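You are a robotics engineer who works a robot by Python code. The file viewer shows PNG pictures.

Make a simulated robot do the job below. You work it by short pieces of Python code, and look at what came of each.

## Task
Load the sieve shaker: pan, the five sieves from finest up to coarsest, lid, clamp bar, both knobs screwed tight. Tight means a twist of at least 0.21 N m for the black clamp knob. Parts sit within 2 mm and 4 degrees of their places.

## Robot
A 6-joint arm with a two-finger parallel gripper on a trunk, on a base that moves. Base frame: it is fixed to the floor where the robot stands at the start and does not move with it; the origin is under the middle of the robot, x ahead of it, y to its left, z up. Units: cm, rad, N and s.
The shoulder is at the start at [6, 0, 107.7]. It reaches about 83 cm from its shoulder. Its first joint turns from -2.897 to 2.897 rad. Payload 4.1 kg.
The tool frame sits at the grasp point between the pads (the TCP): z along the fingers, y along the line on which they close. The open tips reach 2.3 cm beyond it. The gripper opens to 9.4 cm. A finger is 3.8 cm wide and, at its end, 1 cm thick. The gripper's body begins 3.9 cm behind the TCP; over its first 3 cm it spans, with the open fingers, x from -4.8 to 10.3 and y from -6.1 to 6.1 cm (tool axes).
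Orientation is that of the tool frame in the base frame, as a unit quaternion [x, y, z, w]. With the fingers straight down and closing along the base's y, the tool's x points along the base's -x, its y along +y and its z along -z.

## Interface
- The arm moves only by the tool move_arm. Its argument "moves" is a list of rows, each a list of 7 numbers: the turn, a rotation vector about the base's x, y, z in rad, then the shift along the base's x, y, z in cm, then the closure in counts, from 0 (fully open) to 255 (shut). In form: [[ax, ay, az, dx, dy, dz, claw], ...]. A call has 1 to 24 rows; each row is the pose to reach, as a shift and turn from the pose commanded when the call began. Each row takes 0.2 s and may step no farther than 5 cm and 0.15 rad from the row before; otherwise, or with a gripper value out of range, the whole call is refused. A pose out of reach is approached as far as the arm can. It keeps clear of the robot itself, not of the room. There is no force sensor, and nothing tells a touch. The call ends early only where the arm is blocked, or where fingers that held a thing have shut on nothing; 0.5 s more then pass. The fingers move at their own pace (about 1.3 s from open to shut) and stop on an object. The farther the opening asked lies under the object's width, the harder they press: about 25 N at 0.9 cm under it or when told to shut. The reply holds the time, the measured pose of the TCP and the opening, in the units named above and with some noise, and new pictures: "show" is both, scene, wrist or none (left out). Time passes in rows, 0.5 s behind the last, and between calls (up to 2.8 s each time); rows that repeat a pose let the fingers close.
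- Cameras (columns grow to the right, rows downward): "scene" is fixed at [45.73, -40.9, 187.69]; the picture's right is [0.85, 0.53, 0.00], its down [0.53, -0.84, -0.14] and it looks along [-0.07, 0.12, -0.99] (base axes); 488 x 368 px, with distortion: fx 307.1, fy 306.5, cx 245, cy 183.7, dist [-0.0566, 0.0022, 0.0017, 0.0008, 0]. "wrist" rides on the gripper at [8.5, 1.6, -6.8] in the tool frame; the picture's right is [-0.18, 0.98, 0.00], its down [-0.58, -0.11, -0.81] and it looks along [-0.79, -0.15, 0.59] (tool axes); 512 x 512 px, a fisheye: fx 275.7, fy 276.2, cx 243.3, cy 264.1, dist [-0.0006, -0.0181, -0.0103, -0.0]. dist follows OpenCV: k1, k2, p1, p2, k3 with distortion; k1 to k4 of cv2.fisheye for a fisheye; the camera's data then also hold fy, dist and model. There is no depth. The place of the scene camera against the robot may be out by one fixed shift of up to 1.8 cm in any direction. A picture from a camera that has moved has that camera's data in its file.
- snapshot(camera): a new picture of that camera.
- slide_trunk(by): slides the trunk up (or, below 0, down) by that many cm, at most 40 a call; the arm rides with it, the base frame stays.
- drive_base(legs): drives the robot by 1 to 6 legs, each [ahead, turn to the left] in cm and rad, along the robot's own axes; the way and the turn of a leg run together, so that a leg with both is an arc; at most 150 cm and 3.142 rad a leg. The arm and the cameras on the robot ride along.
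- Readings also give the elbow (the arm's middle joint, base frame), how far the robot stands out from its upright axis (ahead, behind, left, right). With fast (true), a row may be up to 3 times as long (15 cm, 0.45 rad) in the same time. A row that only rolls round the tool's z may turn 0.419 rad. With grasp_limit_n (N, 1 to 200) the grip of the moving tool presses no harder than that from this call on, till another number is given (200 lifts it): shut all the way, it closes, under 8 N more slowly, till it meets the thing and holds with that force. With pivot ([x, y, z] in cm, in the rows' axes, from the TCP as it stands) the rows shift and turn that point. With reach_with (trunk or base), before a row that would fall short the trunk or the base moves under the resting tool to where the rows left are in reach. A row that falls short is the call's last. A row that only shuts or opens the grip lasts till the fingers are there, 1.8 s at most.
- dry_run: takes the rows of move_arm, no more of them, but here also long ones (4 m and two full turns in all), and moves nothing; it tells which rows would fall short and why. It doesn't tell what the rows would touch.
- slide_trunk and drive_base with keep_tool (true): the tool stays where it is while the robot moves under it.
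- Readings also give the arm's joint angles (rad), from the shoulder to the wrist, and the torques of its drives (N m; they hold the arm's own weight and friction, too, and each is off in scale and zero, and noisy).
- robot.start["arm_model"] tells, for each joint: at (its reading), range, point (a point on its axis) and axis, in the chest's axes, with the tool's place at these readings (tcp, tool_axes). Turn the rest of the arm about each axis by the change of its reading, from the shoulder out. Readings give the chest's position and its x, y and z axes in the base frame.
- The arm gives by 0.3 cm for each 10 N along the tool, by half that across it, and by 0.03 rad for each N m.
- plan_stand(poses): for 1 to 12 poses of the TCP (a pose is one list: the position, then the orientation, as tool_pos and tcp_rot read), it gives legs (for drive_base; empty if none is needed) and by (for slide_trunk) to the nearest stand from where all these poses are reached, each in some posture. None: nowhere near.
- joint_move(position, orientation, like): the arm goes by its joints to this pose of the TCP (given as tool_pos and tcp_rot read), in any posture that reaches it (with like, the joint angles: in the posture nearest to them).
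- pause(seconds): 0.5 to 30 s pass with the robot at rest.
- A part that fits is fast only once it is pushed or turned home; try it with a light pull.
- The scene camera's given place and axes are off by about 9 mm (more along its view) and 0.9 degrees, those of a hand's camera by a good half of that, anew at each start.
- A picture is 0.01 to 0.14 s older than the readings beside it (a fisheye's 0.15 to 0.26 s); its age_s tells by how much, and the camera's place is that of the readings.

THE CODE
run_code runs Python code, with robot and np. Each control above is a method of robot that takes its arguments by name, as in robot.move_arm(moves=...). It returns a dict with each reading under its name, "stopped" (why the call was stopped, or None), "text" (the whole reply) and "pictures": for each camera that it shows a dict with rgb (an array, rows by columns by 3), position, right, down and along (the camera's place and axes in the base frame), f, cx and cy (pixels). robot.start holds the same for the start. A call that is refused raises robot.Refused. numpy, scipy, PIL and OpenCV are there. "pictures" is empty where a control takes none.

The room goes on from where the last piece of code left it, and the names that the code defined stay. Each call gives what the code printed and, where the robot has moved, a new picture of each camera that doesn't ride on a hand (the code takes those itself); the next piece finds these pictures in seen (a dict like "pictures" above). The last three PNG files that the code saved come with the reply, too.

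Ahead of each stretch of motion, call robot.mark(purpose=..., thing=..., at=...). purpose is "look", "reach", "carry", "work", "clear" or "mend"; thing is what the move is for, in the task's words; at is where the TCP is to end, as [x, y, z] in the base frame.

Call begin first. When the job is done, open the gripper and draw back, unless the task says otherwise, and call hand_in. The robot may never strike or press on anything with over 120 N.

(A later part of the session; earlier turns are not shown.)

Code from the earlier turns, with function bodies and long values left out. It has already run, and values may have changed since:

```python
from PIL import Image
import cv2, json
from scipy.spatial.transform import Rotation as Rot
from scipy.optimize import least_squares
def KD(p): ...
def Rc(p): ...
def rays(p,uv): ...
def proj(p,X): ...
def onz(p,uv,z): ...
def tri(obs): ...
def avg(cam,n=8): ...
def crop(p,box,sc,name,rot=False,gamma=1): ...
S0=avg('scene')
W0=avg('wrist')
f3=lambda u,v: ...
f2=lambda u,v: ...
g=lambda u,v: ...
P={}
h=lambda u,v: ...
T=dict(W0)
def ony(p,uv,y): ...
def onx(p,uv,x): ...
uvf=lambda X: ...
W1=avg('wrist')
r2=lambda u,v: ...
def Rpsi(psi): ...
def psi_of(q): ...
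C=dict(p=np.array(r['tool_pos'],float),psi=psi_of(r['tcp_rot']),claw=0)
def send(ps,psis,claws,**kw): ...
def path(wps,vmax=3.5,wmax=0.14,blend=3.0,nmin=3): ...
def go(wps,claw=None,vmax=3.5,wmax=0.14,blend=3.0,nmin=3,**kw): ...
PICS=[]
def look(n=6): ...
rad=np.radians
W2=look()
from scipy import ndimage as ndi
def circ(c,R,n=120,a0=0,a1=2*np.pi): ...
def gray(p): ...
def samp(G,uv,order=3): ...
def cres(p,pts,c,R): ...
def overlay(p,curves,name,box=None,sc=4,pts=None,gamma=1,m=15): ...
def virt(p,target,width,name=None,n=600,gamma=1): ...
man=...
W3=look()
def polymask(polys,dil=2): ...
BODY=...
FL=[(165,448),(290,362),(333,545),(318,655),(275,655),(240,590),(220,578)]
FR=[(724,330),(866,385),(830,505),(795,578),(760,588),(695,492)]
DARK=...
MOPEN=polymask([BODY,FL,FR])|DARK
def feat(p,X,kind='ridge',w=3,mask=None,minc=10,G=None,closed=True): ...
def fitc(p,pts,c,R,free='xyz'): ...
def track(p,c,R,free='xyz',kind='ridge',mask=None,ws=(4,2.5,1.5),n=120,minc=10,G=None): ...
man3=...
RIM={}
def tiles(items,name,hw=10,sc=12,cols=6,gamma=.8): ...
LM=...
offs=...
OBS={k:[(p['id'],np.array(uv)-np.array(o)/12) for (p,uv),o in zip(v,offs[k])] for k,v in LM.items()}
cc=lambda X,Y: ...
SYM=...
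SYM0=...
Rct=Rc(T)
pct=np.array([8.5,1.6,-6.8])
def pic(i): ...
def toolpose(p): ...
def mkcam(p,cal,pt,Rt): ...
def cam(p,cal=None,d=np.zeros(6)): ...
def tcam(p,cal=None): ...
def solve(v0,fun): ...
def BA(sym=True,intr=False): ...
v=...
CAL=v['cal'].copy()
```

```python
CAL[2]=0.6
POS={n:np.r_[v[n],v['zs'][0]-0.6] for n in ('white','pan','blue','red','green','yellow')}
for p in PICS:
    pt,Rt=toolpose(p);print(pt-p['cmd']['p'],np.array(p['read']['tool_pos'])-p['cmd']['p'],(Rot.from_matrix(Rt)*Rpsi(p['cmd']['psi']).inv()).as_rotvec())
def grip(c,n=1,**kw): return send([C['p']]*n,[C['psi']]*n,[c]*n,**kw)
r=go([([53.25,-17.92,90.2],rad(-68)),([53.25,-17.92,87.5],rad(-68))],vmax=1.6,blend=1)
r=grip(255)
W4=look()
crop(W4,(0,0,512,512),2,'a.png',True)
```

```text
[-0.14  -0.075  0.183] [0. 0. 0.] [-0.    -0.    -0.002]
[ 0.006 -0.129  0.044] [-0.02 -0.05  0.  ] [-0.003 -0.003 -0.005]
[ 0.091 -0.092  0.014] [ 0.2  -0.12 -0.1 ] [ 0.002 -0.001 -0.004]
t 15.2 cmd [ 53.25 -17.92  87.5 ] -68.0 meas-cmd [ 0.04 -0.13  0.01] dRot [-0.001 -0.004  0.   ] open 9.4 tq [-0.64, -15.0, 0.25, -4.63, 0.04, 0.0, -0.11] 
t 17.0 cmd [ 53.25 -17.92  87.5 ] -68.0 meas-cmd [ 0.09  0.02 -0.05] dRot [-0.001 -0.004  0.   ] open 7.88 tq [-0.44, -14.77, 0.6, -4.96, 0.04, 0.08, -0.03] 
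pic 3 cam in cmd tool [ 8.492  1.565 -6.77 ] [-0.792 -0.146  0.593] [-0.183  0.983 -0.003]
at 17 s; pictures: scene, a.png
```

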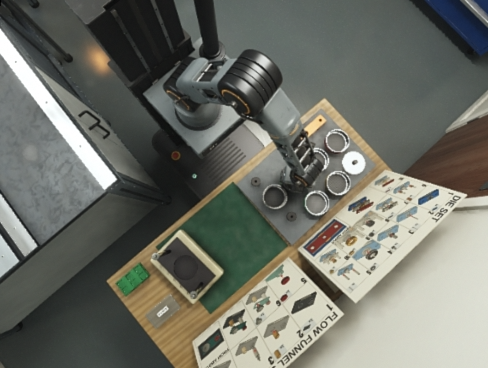

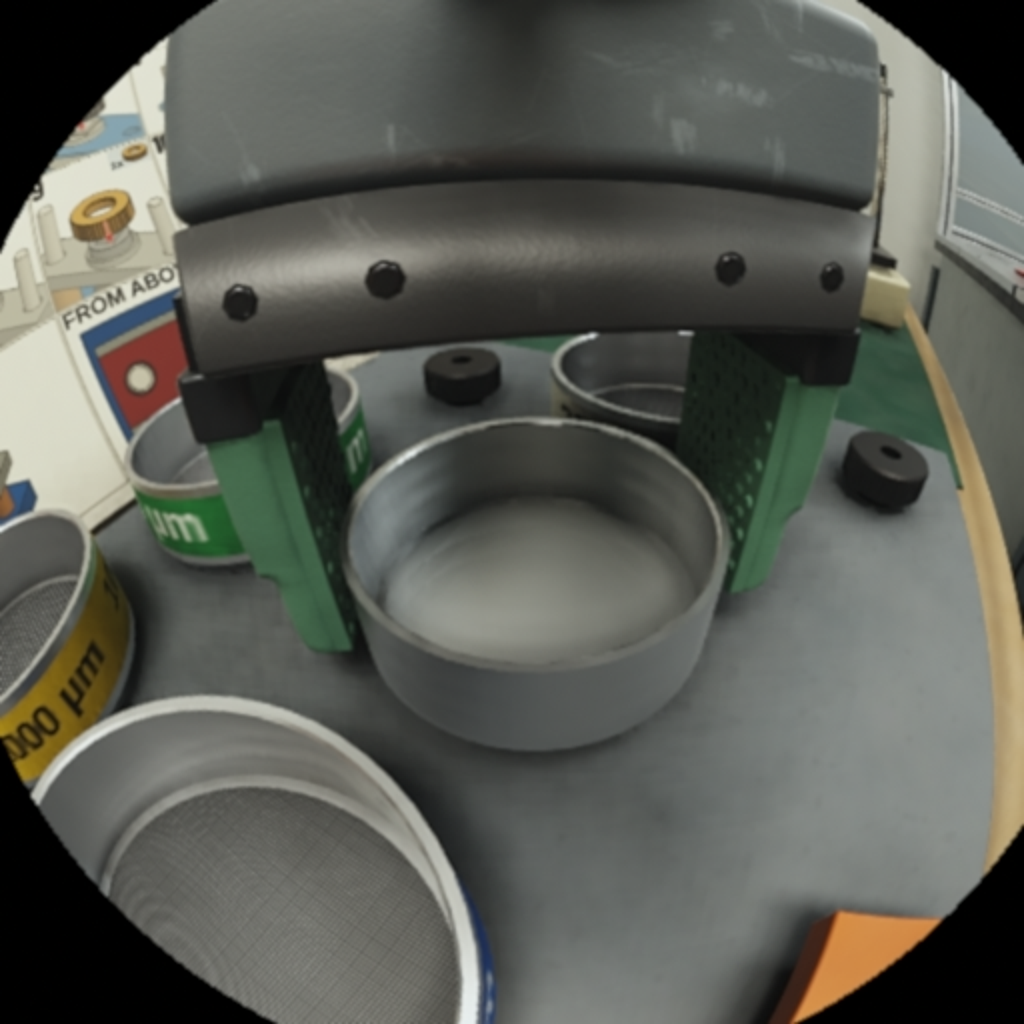

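```python
tc=tcam(W4)
c,R,pts,e=track(tc,[0,0,0.6],3.9,'xyz',ws=(4,2.5,1.5),minc=5);print(c,e,len(pts))
HP=c.copy()
for hgt in (3.2,):
    pb=feat(tc,circ(c+[0,0,hgt],4.0,40,-0.7,1.1),'down',3,None,4,closed=False)
    pb2=feat(tc,circ(c+[0,0,hgt],4.0,40,-0.7,1.1),'up',3,None,4,closed=False)
    for q in (pb,pb2):
        if len(q)>10: f=least_squares(lambda x:cres(tc,q,c+[0,0,x[0]],4.0),[3.2]);print('height',f.x,len(q),f.fun.std())
overlay(tc,[circ(c,4.0),circ(c,3.8),circ(c+[0,0,3.2],4.0)],'a.png',sc=5)
print(fitc(cam(W4),pts,POS['pan'],3.9)[0],POS['pan'])
a7=lambda X,Y:np.array([319-((X+.5)/7-.5),349-((Y+.5)/7-.5)])
S0['id']=-2
NEW={'pc1':[(S0,h(421,219)),(W1,a7(232,972))],'pc2':[(S0,h(809,606)),(W1,a7(153,506)),(W2,r2(943,422))],'pc3':[(W1,a7(494,462)),(W2,r2(976,414))],'pc4':[(S0,h(222,443)),(W1,a7(678,890))],
'col1':[(S0,h(208,412)),(W1,a7(413,160)),(W3,r2(895,139)),(W4,r2(885,90))],'col2':[(S0,h(585,798)),(W2,r2(1022,238)),(W4,r2(879,140))],
'k1':[(S0,g(166,651))],'k2':[(S0,g(454,932))],'bh1':[(S0,g(443,376))],'matA':[(S0,f3(698,547))],'matB':[(S0,h(210,323))],'label':[(S0,h(279,963))],'dot3':[(S0,f3(937,744))],'dot2':[(S0,g(715,1097))],'dot1':[(S0,g(808,1012))],'trayB':[(S0,f3(874,735))]}
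tiles([o for v_ in NEW.values() for o in v_],'b.png')
Image.fromarray(np.hstack([virt(cam(p),[30.4,-59.2,103],14,n=500) for p in (W1,W3,W4)])).save('c.png')
```

```text
[0.057 0.059 0.691] 0.765547589460874 69
height [3.183] 28 1.421686041532995
[ 53.285 -17.858  86.759] [ 53.315 -17.949  86.893]
at 17 s; pictures: a.png, b.png, c.png
```

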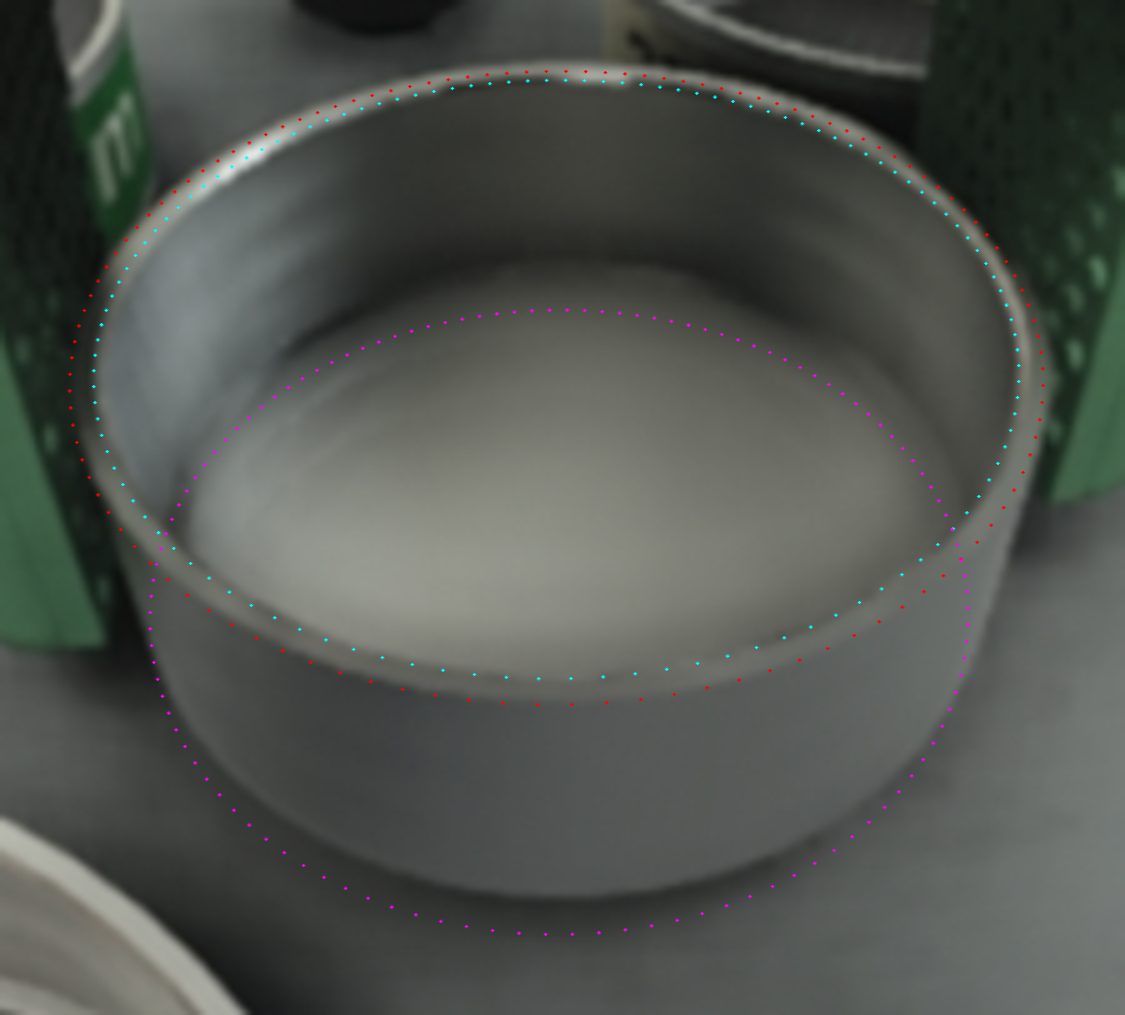

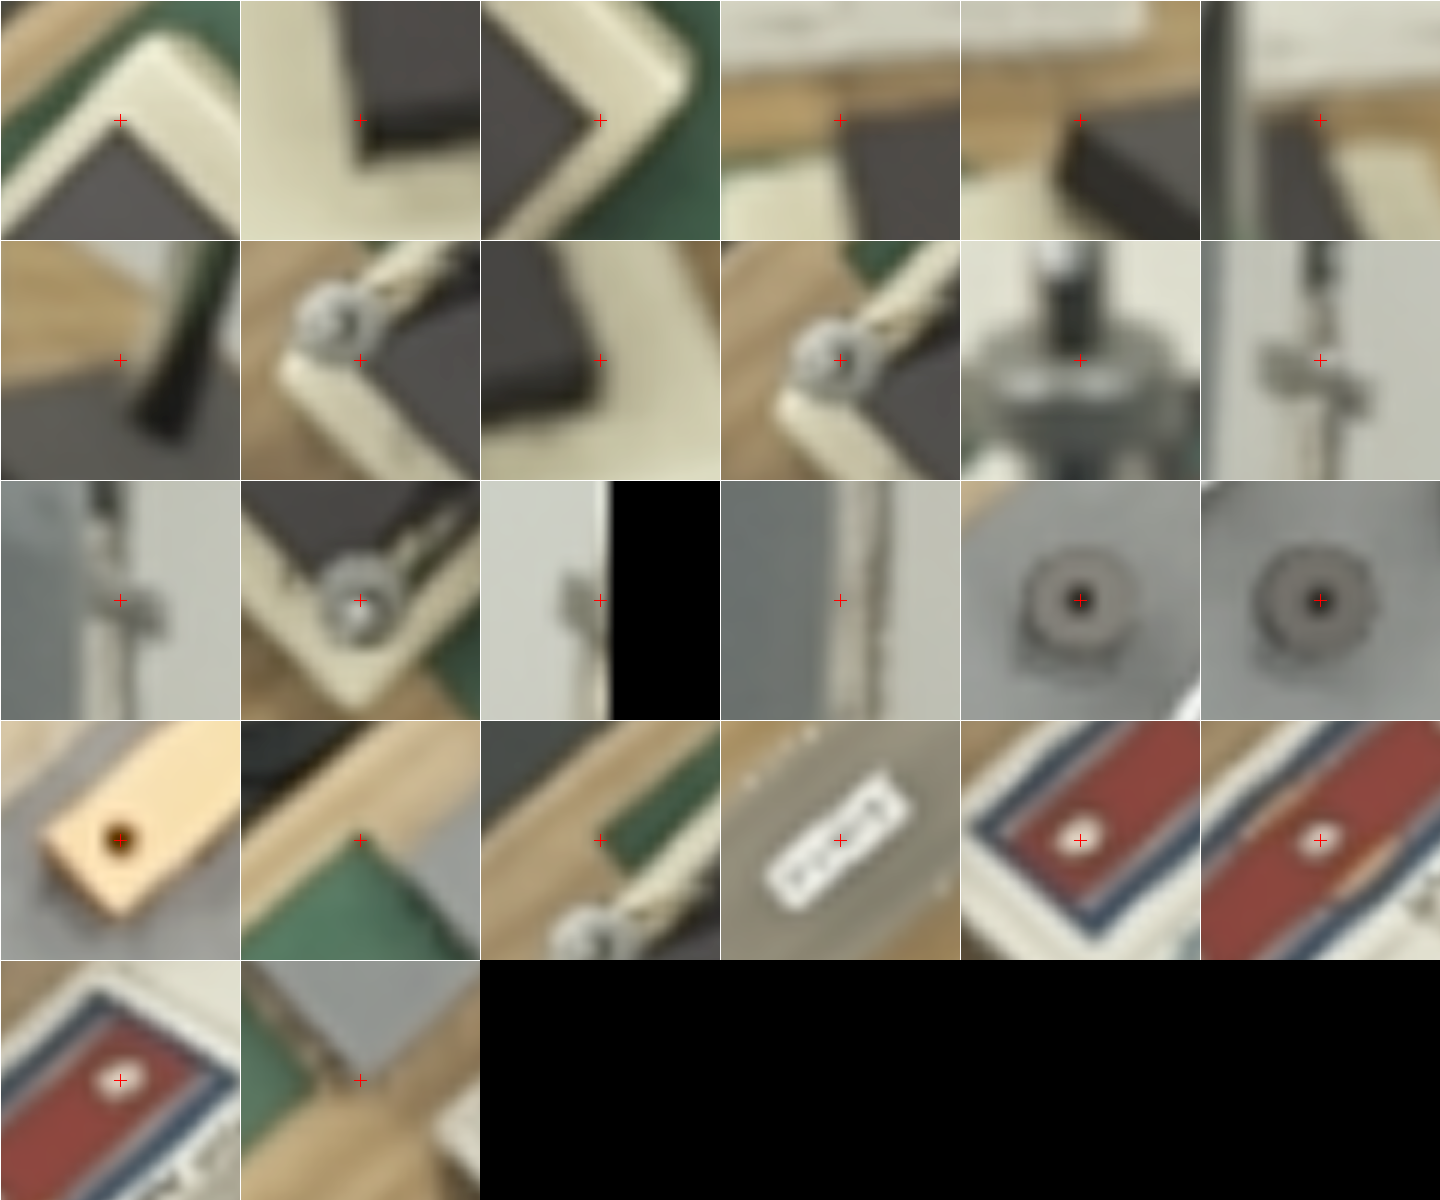

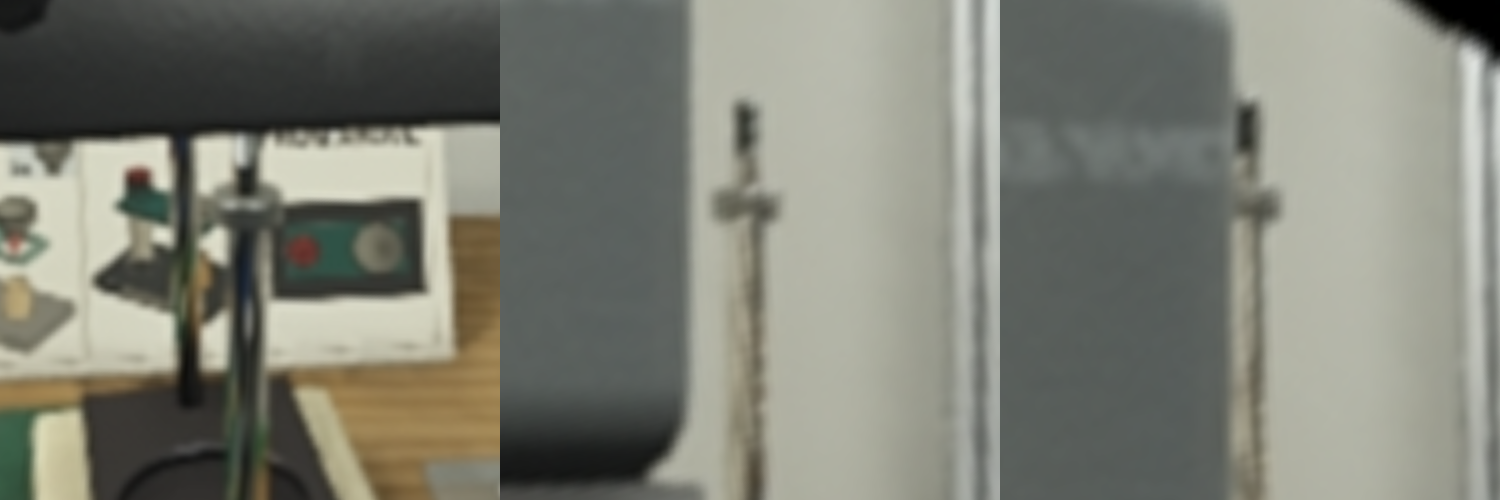

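```python
NEW['col2']=NEW['col2'][:1];NEW['pc3']=NEW['pc3'][:1]
SH={}
for k,o in NEW.items():
    tgt=SH if k[:2]=='pc' or k[:3]=='col' else OBS
    tgt.setdefault(k,[]);tgt[k]+=[(p['id'],np.array(uv,float)) for p,uv in o]
OBS.pop('col1');OBS.pop('rod2f')
OBS['k1'].append((3,np.array(r2(891,452))));OBS['k2'].append((3,np.array(r2(462,359))))
def pic(i): return S0 if i==-2 else W0 if i==-1 else PICS[i]
def scam(p,d=None):
    d=SCAL if d is None else d
    q=dict(p);q['position']=np.array(S0['position'])+d[:3];q['right'],q['down'],q['along']=(Rot.from_rotvec(d[3:]).as_matrix()@Rc(S0)).T;return q
def shpts(s):
    cx,cy,z,yaw,L,Wd,rr,zc=s;a=np.array([np.cos(yaw),np.sin(yaw),0]);b=np.array([-a[1],a[0],0]);c=np.array([cx,cy,z])
    return dict(pc1=c-L*a+Wd*b,pc2=c+L*a+Wd*b,pc3=c+L*a-Wd*b,pc4=c-L*a-Wd*b,col1=c-rr*a+[0,0,zc-z],col2=c+rr*a+[0,0,zc-z],f1=c-rr*a,f2=c+rr*a,c=c)
def BA2(extra=None,v_extra={}):
    ids=sorted({i for v in list(OBS.values())+list(SH.values()) for i,_ in v}|{k[0] for k in RIM}|set(XIDS))
    v0={'cal':CAL,'R':[3.9],'zs':[86.9],'sh':[37.4,-60.7,88.9,-.2,8.7,5,7.1,104.3]};v0.update(v_extra)
    for i in ids: v0['d%d'%i]=np.zeros(6)
    for k,o in OBS.items(): v0[k]=tri([(pic(i),uv) for i,uv in o])[0]
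    for (i,n),pts in RIM.items(): v0[n]=POS[n][:2]
    v0.update(SYM0)
    def fun(v):
        e={'cal':(v['cal']-[0,0,.6,0,0,0])/np.array([.35,.35,.001,.006,.006,.006])};cs={}
        for i in ids:
            d=v['d%d'%i];cs[i]=scam(S0,d) if i==-2 else cam(pic(i),v['cal'],d)
            e['d%d'%i]=d/([1.5,1.5,1.5,.015,.015,.015] if i==-2 else [.3,.3,.08,.002,.002,.006] if i==-1 else [.07,.07,.07,.002,.002,.002])
        for k,o in OBS.items(): e[k]=np.array([(proj(cs[i],v[k])[0]-uv)/(0.3 if i==-2 else 0.5) for i,uv in o])
        sp=shpts(v['sh'])
        for k,o in SH.items(): e[k]=np.array([(proj(cs[i],sp[k])[0]-uv)/(0.3 if i==-2 else 0.6) for i,uv in o])
        for (i,n),pts in RIM.items(): e[(i,n)]=cres(cs[i],pts[::4],[*v[n],v['zs'][0]],v['R'][0])/0.6
        tc=tcam(W0,v['cal'])
        for k,(a,b) in SYM.items(): e[k]=(proj(tc,[v[k],v[k]*[1,-1,1]])-[a,b])/(0.4 if k[0]=='s' else 0.9)
        e['scr']=(v['s1']-v['s2'])[[0,2]]/0.01
        e['pad']=np.array([(v['pti'][1]-4.75)/.1,(v['pbi'][1]-v['pti'][1])/.03,(v['pfar'][1]-4.72)/.1,(v['pfar'][0]+v['pbi'][0])/.15,(v['pfar'][2]-v['pbi'][2])/.1])
        if extra: e.update(extra(v,cs))
        return e
    return solve(v0,fun)
XIDS=[]
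v,sd,e=BA2()
for k in ('cal','R','zs','sh','d-2','k1','k2','trayA','trayB','matA','matB','pan'): print(k,v[k].round(4).tolist(),sd[k])
for k in SH: print(k,e[k].round(1).tolist())
CAL=v['cal'].copy();SCAL=v['d-2'].copy();sh=v['sh'].copy();sp=shpts(sh)
def seg(a,b,n=30): return np.linspace(a,b,n)
def shcurves(sp): return [np.vstack([seg(sp['pc%d'%i],sp['pc%d'%(i%4+1)]) for i in (1,2,3,4)]),circ(sp['c'],3.95,60),np.vstack([circ(sp[k],1.0,20) for k in ('col1','col2')]+[circ(sp[k],.5,12) for k in ('f1','f2')])]
overlay(scam(S0),shcurves(sp),'a.png',sc=10,gamma=.7)
overlay(cam(W1,d=v['d0']),shcurves(sp),'b.png',sc=7,gamma=.7)
```

```text
cal [0.4389, 0.0275, 0.6, -0.0016, -0.0098, 0.0023] [0.118 0.037 0.001 0.001 0.002 0.002]
R [3.9118] [0.016]
zs [86.8026] [0.071]
sh [37.4911, -60.7447, 88.4186, -0.2217, 8.6854, 4.7455, 7.2091, 104.5061] [0.12  0.091 0.106 0.004 0.052 0.045 0.055 0.087]
d-2 [0.7129, 0.8355, 0.5827, 0.0022, -0.0061, -0.0208] [0.442 0.41  0.231 0.004 0.004 0.003]
k1 [42.2713, -25.1123, 85.3467] [0.083 0.088 0.072]
k2 [58.5851, -29.0438, 85.3747] [0.073 0.103 0.082]
trayA [36.9204, -29.2754, 83.5193] [0.097 0.098 0.091]
trayB [63.5694, -37.1385, 83.7303] [0.101 0.125 0.118]
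matA [35.3797, -28.9245, 81.9949] [0.096 0.092 0.085]
matB [24.7309, -61.6218, 82.232] [0.153 0.127 0.2  ]
pan [53.2686, -17.9118] [0.069 0.094]
pc1 [[0.2, 1.5], [1.1, 0.7]]
pc2 [[-0.7, 0.6], [0.4, -0.9], [0.2, -0.6]]
pc3 [[0.7, -0.1]]
pc4 [[-3.4, -1.3], [-0.3, -0.0]]
col1 [[-0.3, 0.0], [-0.0, 0.2], [0.4, -0.8], [0.3, 0.6]]
col2 [[0.7, -0.2]]
at 17 s; pictures: a.png, b.png
```

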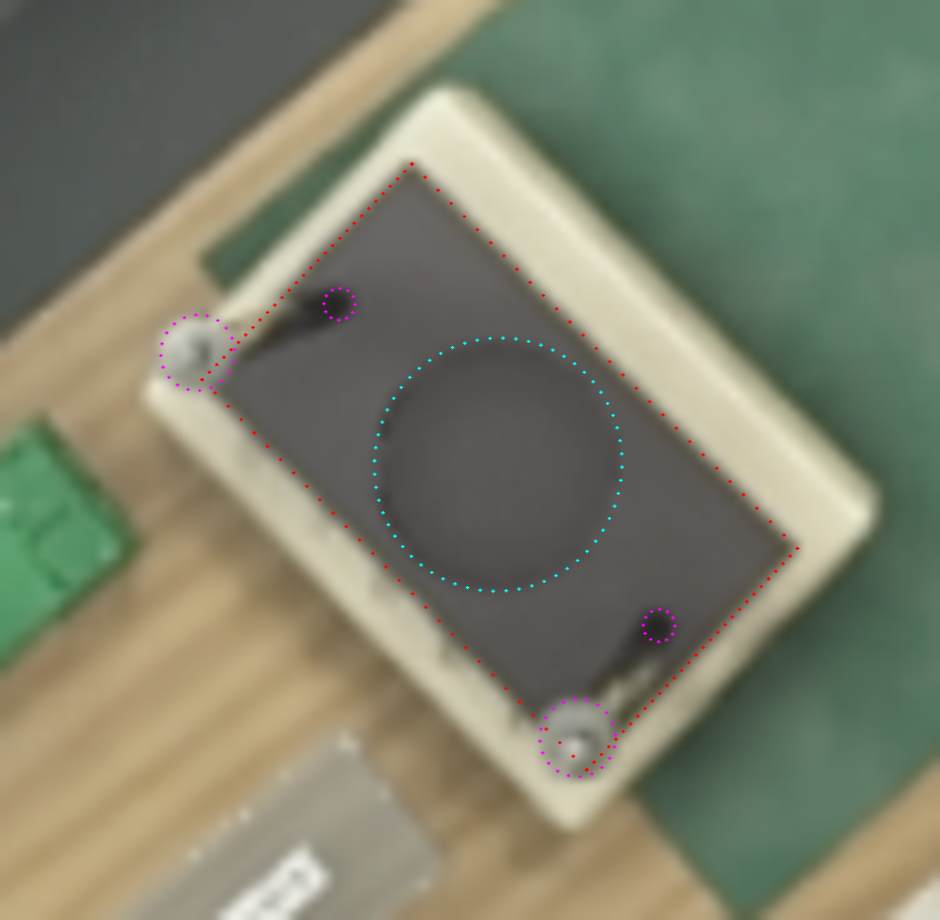

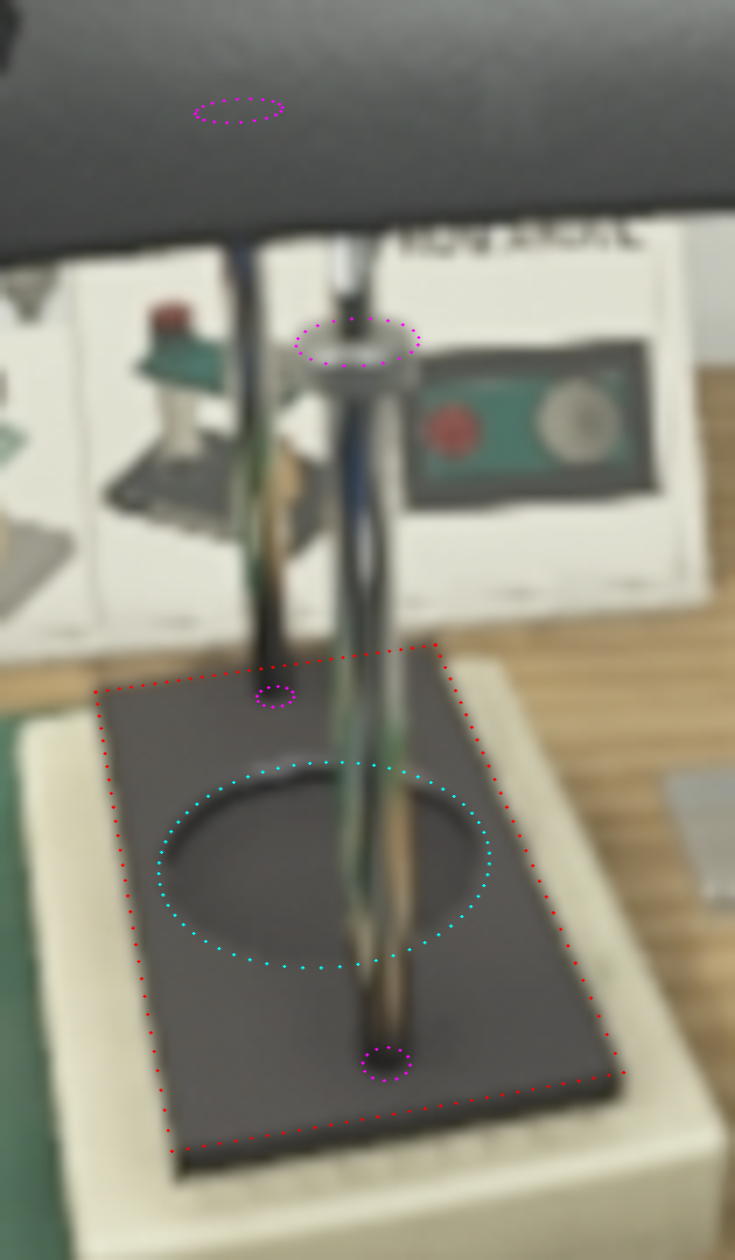

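```python
for n in POS: POS[n]=np.r_[v[n],v['zs'][0]]
k12=lambda X,Y:(85+(X+.5)/12-.5,100+(Y+.5)/12-.5)
pt0,Rt_=toolpose(W0)
for z in (6.8,10,11): print(z,(onz(scam(S0),[k12(842,530),k12(757,672),k12(898,582),k12(815,710)],pt0[2]+z)-pt0)@Rt_)
SC=sp['c'].copy();AX=np.array([np.cos(sh[3]),np.sin(sh[3]),0]);BX=np.array([-AX[1],AX[0],0]);Z=np.array([0,0,1.])
PSI_S=sh[3]-rad(39)
at=lambda p,z:np.array([p[0],p[1],z])
robot.mark(purpose='carry',thing='pan',at=[37.5,-60.7,91.6])
r=go([(at(C['p'],96),C['psi']),(at(SC+16*BX,100),PSI_S),(at(SC+6*BX,100),PSI_S)],vmax=4.2,blend=4.5)
W5=look();S5=avg('scene')
overlay(cam(W5),shcurves(sp),'a.png',(0,0,512,512),2,gamma=.7)
crop(S5,(120,190,260,320),7,'b.png',gamma=.7)
```

```text
6.8 [[-3.975  1.842 -6.8  ]
 [-4.127 -1.445 -6.8  ]
 [-5.528  1.53  -6.8  ]
 [-5.548 -1.49  -6.8  ]]
10 [[ -5.24    1.586 -10.   ]
 [ -5.386  -1.552 -10.   ]
 [ -6.724   1.288 -10.   ]
 [ -6.743  -1.596 -10.   ]]
11 [[ -5.636   1.506 -11.   ]
 [ -5.779  -1.586 -11.   ]
 [ -7.098   1.213 -11.   ]
 [ -7.117  -1.628 -11.   ]]
t 20.0 cmd [ 38.811 -54.892 100.   ] -51.7 meas-cmd [ 0.379  0.812 -0.09 ] dRot [-0.002 -0.004  0.003] open 2.59 tq [-0.5, -15.85, 0.52, -6.53, 0.08, 0.05, -0.09] STOP stopped in row 14: the held thing left the tool; the commanded pose is now the measured one
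pic 4 cam in cmd tool [ 8.961  2.322 -6.79 ] [-0.795 -0.147  0.588] [-0.182  0.983 -0.002]
at 20 s; pictures: scene, a.png, b.png
```

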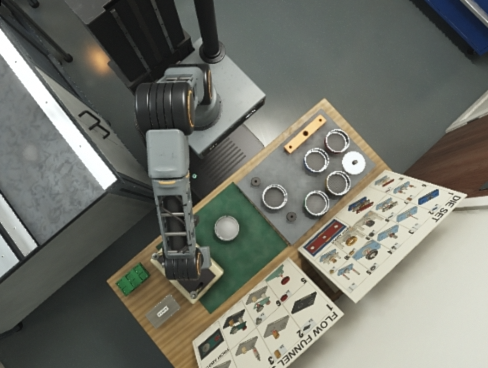

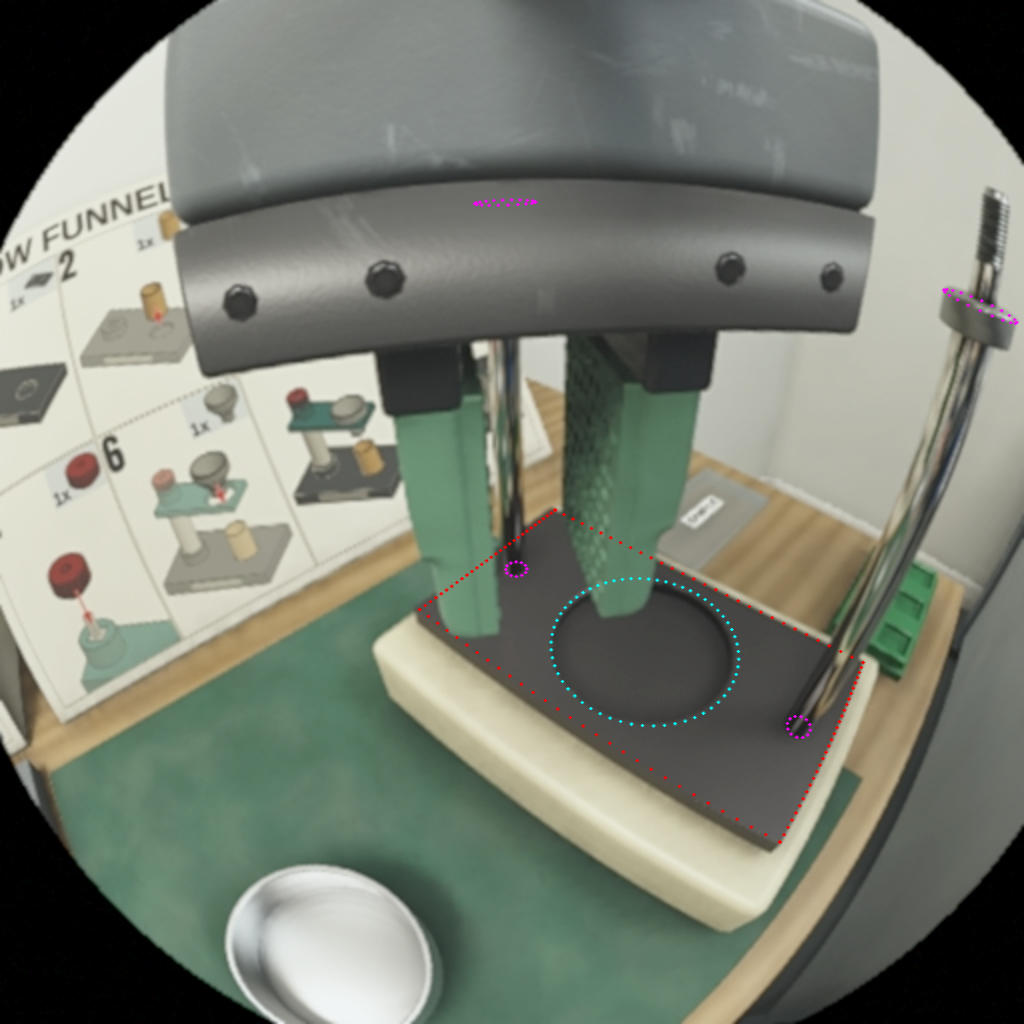

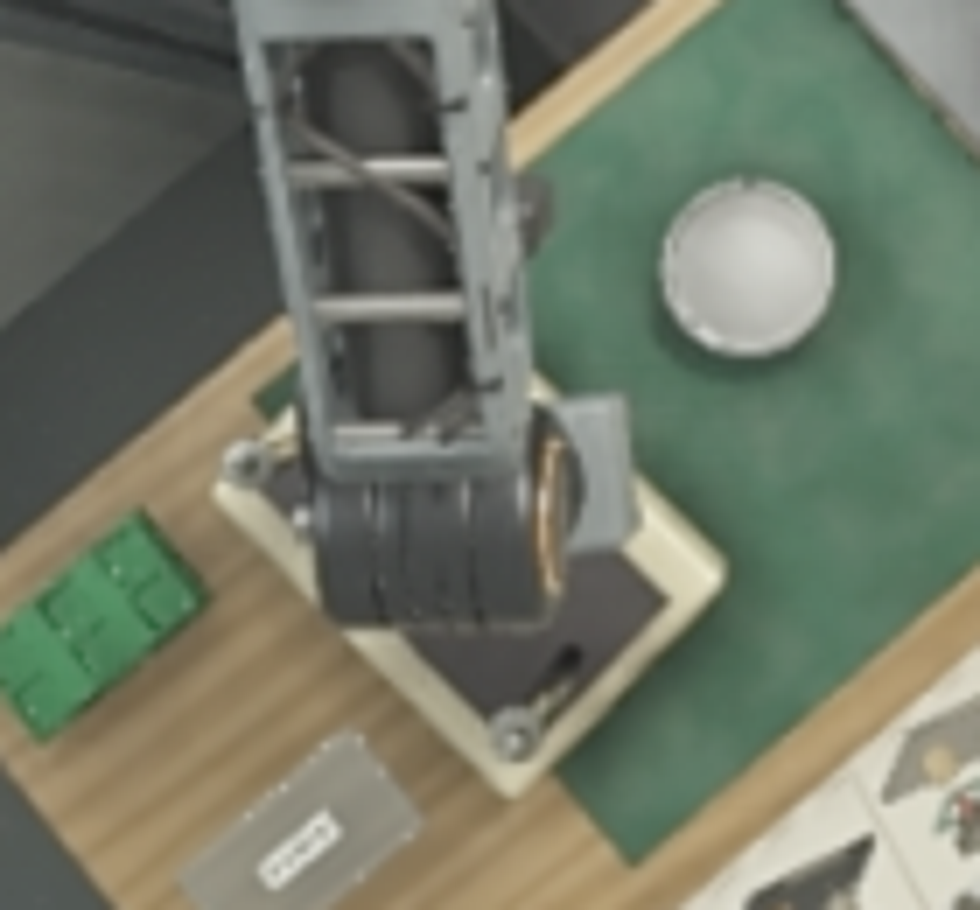

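```python
print(r['text'])
def resync(r,p):
    C['p']=(np.array(r['tool_pos'])+toolpose(p)[0])/2;C['psi']=psi_of(r['tcp_rot']);p['cmd']=dict(C)
resync(r,W5)
d=np.abs(S5['rgb'].astype(int)-S0['rgb'].astype(int)).max(2)
Image.fromarray(np.hstack([S5['rgb'][100:260,200:380],np.repeat(np.clip(d*4,0,255).astype(np.uint8)[100:260,200:380,None],3,2)])).resize((1440,640),Image.BICUBIC).save('a.png')
c5=cam(W5)
pts=np.array([r2(*x) for x in [(315,869),(230,942),(432,970),(260,883),(395,903),(255,1003)]])
c,R,e=fitc(c5,pts,[42,-44,85.3],3.91);print(c)
c,R,pts,e=track(c5,c,3.91,mask=DARK,ws=(2,1.5));print(c,e,len(pts));PAN2=c.copy()
print('scene',onz(scam(S5),[120+748.5/7-.5,190+266.5/7-.5],85.3))
overlay(c5,[],'b.png',(60,35,335,270),5,gamma=.55)
crop(W5,(0,300,70,430),9,'c.png',True,.8)
```

```text
t: 20.0
tool_pos: [39.19, -54.08, 99.91]
tcp_rot: [0.435, 0.901, 0.0, 0.002]
opening: 2.59
joint angles: [0.719, 0.469, 0.0, 1.712, 0.002, 0.96, -0.098]
joint torques: [-0.5, -15.85, 0.52, -6.53, 0.08, 0.05, -0.09]
elbow: [23.19, -29.65, 133.85]
joints allow a turn about the tool's z of: [2.967, -2.793]
trunk travel left (down, up): [-50.7, 8.3]
robot x, y, heading: [8.13, -13.29, -0.282]
stands out: [47.0, 26.2, 26.8, 36.5]
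chest position: [7.81, -12.89, 107.66]
chest axes: [[0.9617, -0.2743, 0.0], [0.2743, 0.9617, -0.0001], [0.0, 0.0001, 1.0]]
stopped in row 14: the held thing left the tool; the commanded pose is now the measured one
[ 41.945 -43.46   85.635]
[ 42.124 -43.472  85.465] 0.14329714054510548 91
scene [[ 42.054 -43.473  85.3  ]]
at 20 s; pictures: a.png, b.png, c.png
```

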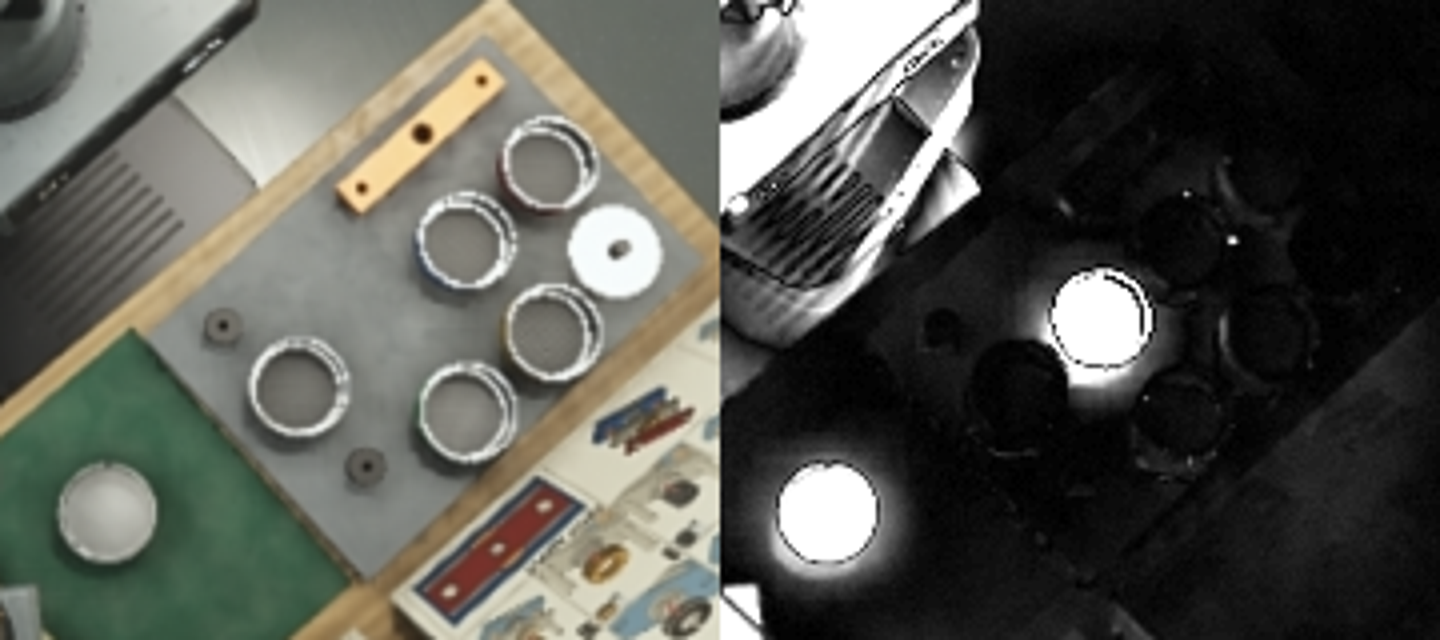

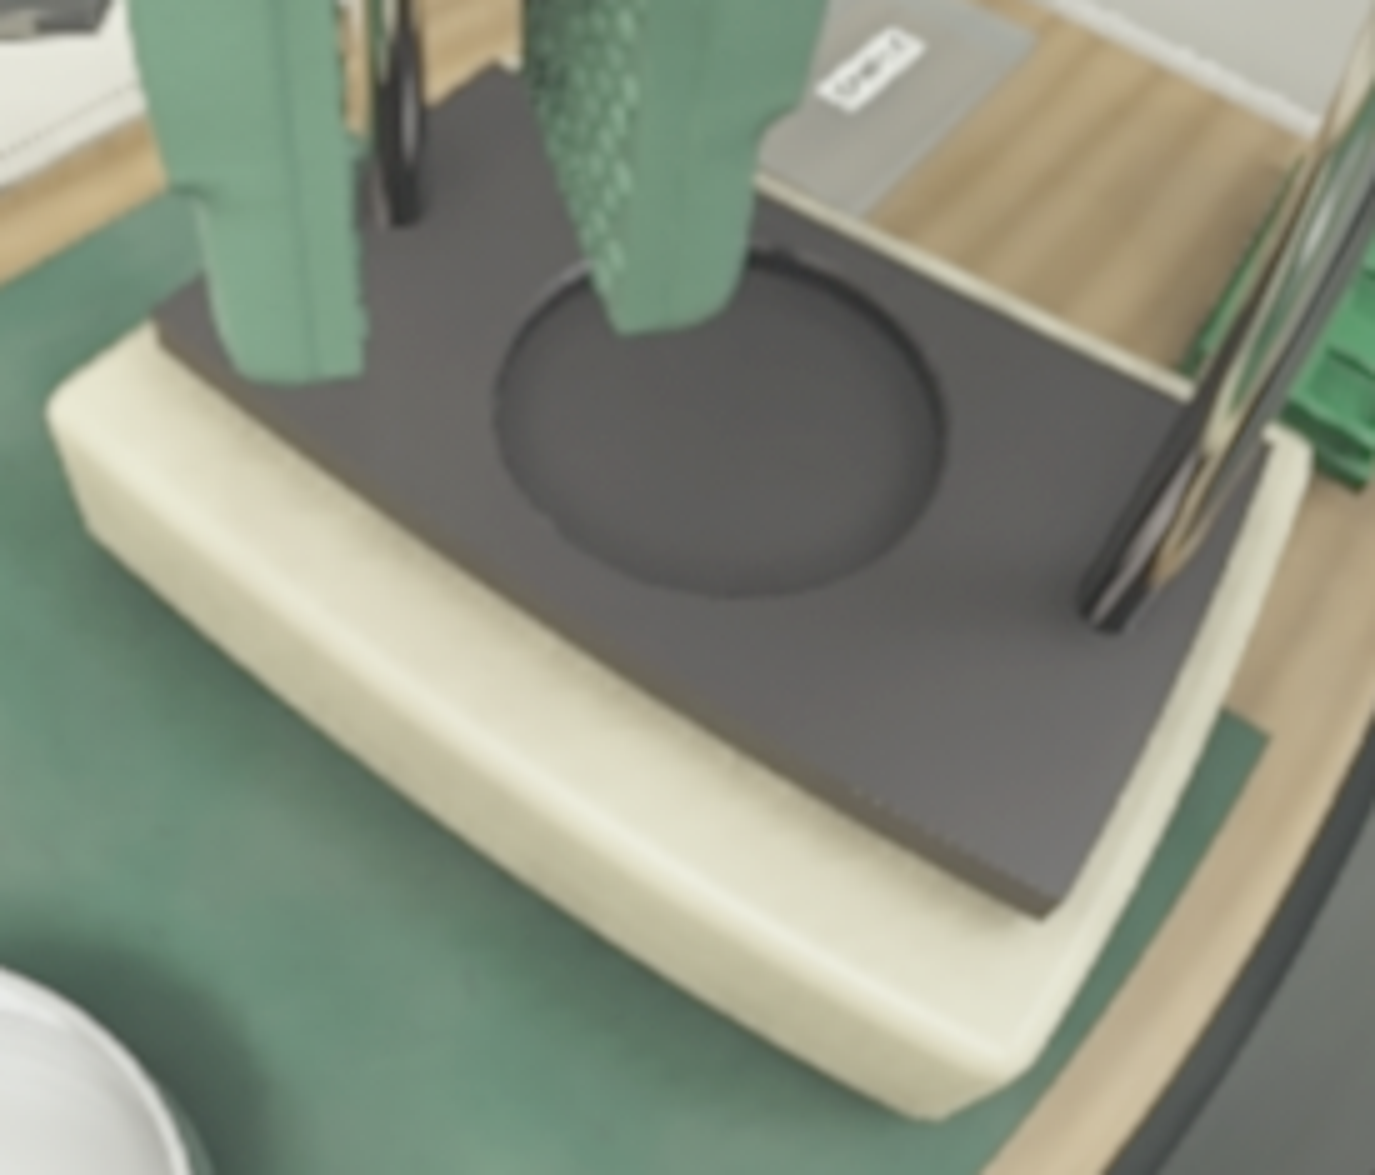

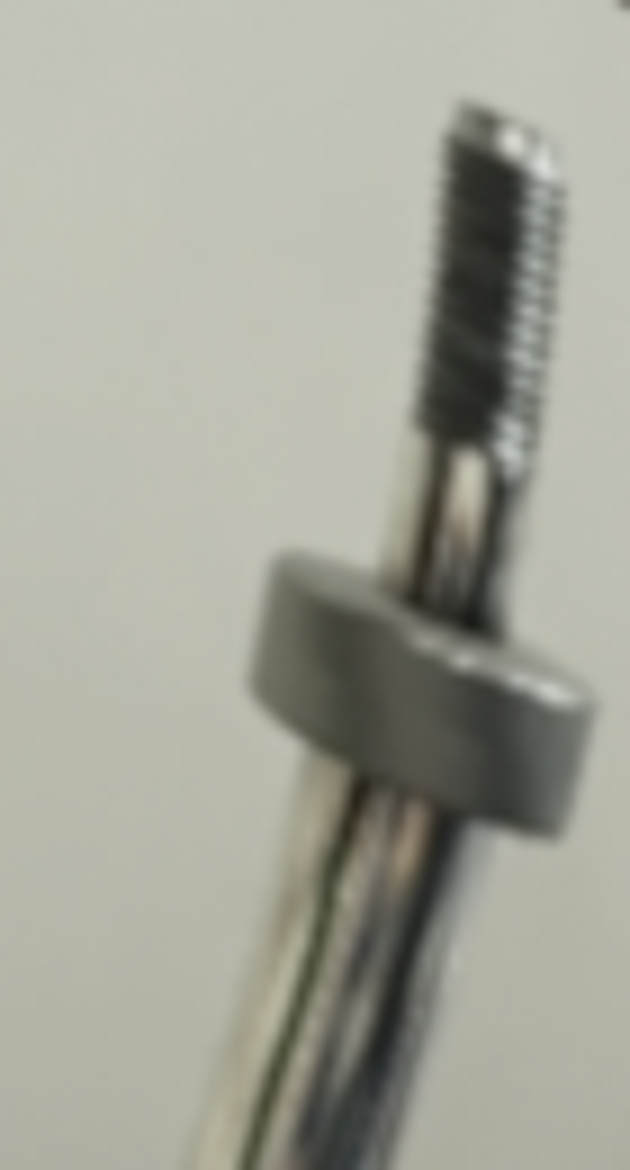

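```python
b5=lambda X,Y:np.array([334-((X+.5)/5-.5),269-((Y+.5)/5-.5)]);c9=lambda X,Y:np.array([69-((X+.5)/9-.5),429-((Y+.5)/9-.5)])
SH['pc4']=[o for o in SH['pc4'] if o[0]!=-2]
for k,uv in dict(pc1=b5(1059,893),pc2=b5(152,314),pc3=b5(497,62),pc4=b5(1272,440),f1=b5(1107,609),f2=b5(397,217),col1=c9(440,628)).items(): SH.setdefault(k,[]).append((4,uv))
OBS['label'].append((4,b5(871,70)));OBS['matB'].append((4,b5(1270,737)))
v,sd,e=BA2()
for k in ('cal','R','zs','sh','d4'): print(k,v[k].round(4).tolist(),sd[k])
for k in SH: print(k,e[k].round(1).tolist())
CAL=v['cal'].copy();SCAL=v['d-2'].copy();sh=v['sh'].copy();sp=shpts(sh)
c5=cam(W5,d=v['d4'])
c,R,pts,e_=track(c5,sp['c'],3.85,'xyR','up',minc=2,ws=(3,2,1.5));print('recess',c,R,len(pts),e_)
robot.mark(purpose='mend',thing='pan',at=[42.1,-43.47,85.55])
tg=np.array([42.1,-43.47,85.55])
r=go([(at(tg,93),PSI_S),(tg,PSI_S)],claw=0,vmax=2.2,blend=3)
W6=look()
c,R,pts,e_=track(tcam(W6),[0,0,0.15],3.91,'xyz',ws=(5,3,2),minc=5);print(c,e_,len(pts))
overlay(tcam(W6),[circ(c,4.02),circ(c,3.8)],'a.png',(60,100,460,400),3)
```

```text
cal [0.3993, 0.0189, 0.6, -0.0017, -0.0098, 0.0021] [0.104 0.034 0.001 0.001 0.002 0.002]
R [3.905] [0.015]
zs [86.8321] [0.064]
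sh [37.5451, -60.7233, 88.4592, -0.2193, 8.6964, 4.7773, 7.2291, 104.5386] [0.085 0.083 0.086 0.003 0.039 0.032 0.04  0.06 ]
d4 [-0.0277, -0.0256, -0.0208, 0.0001, 0.0007, -0.0012] [0.058 0.059 0.053 0.002 0.002 0.002]
pc1 [[-0.3, 0.8], [1.3, 0.6], [-0.6, -1.7]]
pc2 [[-0.6, 0.3], [0.9, -0.9], [0.4, -0.4], [-0.9, -0.1]]
pc3 [[0.7, 0.1], [0.1, -0.3]]
pc4 [[-0.8, 0.2], [0.6, -1.3]]
col1 [[-0.9, -0.3], [-0.1, 0.3], [0.2, -0.7], [0.2, 0.8], [1.0, 0.0]]
col2 [[0.8, 0.0]]
f1 [[-0.8, 0.6]]
f2 [[-0.3, 1.9]]
recess [ 37.529 -60.648  88.459] 3.7863761973630554 106 0.34339254943847397
t 23.1 cmd [ 42.1  -43.47  85.55] -51.7 meas-cmd [ 0.13 -0.07 -0.19] dRot [-0.004 -0.     0.   ] open 9.36 tq [-0.65, -15.75, 0.33, -4.61, 0.06, 0.05, -0.05] 
pic 5 cam in cmd tool [ 8.631  1.413 -6.74 ] [-0.796 -0.148  0.587] [-0.182  0.983  0.001]
[0.097 0.078 0.172] 0.5806132769398481 94
at 23 s; pictures: scene, a.png
```

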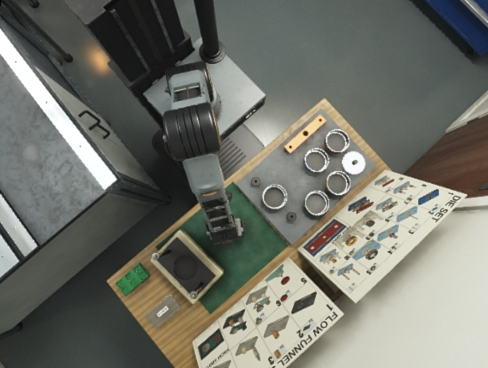

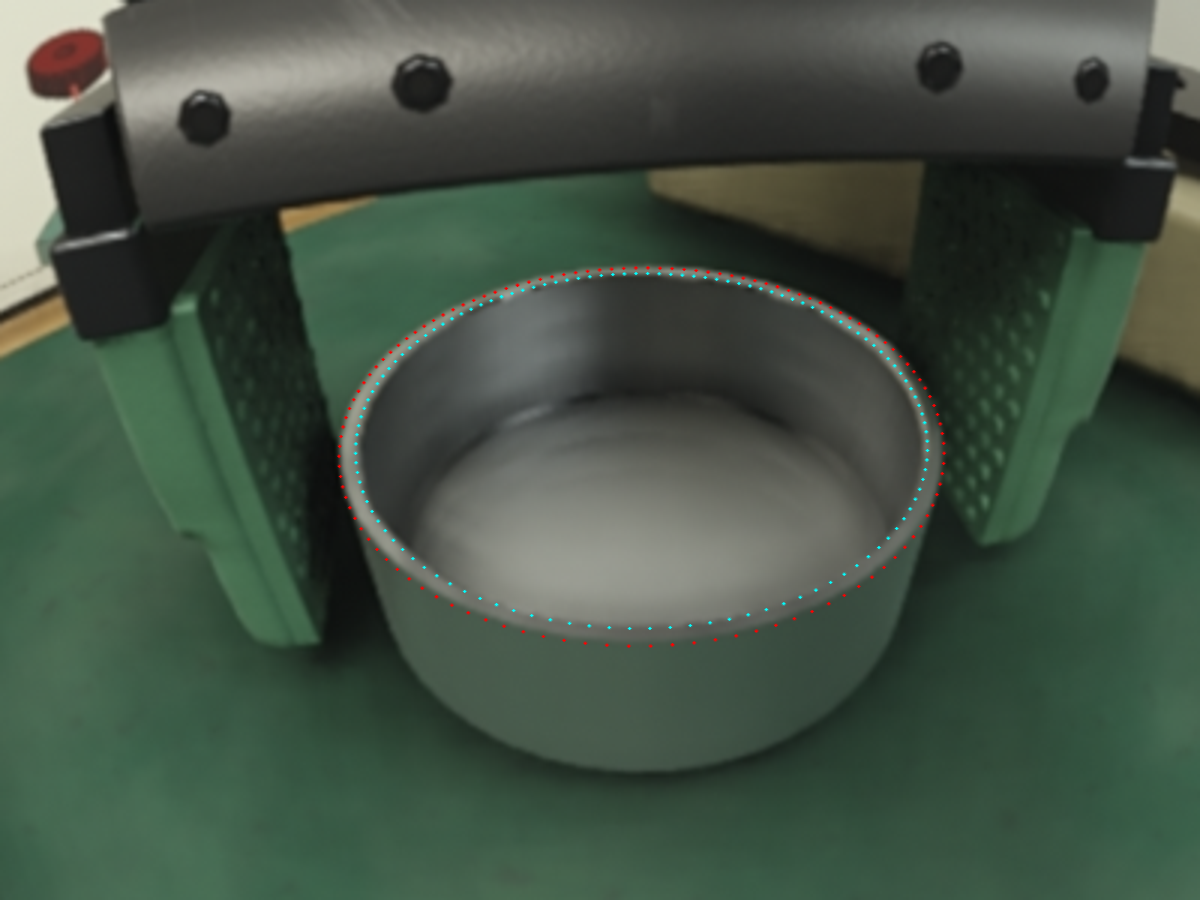

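```python
def held(p,z=0.15,ws=(5,3,2)):
    c,R,pts,e_=track(tcam(p),[0,0,z],3.91,'xyz',ws=ws,minc=5);print('held',c,round(e_,2),len(pts));return c
r=grip(255,grasp_limit_n=15)
W7=look(4);held(W7)
r=go([(at(C['p'],87.8),PSI_S)],vmax=0.8)
W8=look(4);c=held(W8)
overlay(tcam(W7),[circ(c,4.02),circ(c,3.8)],'a.png',(60,100,460,400),3)
overlay(tcam(W8),[circ(c,4.02),circ(c,3.8)],'b.png',(60,100,460,400),3)
```

```text
t 24.3 cmd [ 42.1  -43.47  85.55] -51.7 meas-cmd [-0.03 -0.03  0.03] dRot [-0.003 -0.001  0.002] open 7.85 tq [-0.69, -15.04, 0.5, -4.82, 0.03, 0.08, -0.03] 
pic 6 cam in cmd tool [ 8.541  1.609 -6.87 ] [-0.794 -0.148  0.59 ] [-0.182  0.983  0.002]
held [0.092 0.014 0.085] 0.87 80
t 26.0 cmd [ 42.1  -43.47  87.8 ] -51.7 meas-cmd [ 0.02 -0.02 -0.06] dRot [-0.003 -0.001  0.002] open 7.85 tq [-0.86, -15.83, 0.65, -4.75, 0.08, 0.2, 0.01] 
pic 7 cam in cmd tool [ 8.534  1.553 -6.82 ] [-0.794 -0.149  0.589] [-0.183  0.983  0.002]
held [0.095 0.012 0.082] 0.89 78
at 26 s; pictures: scene, a.png, b.png
```

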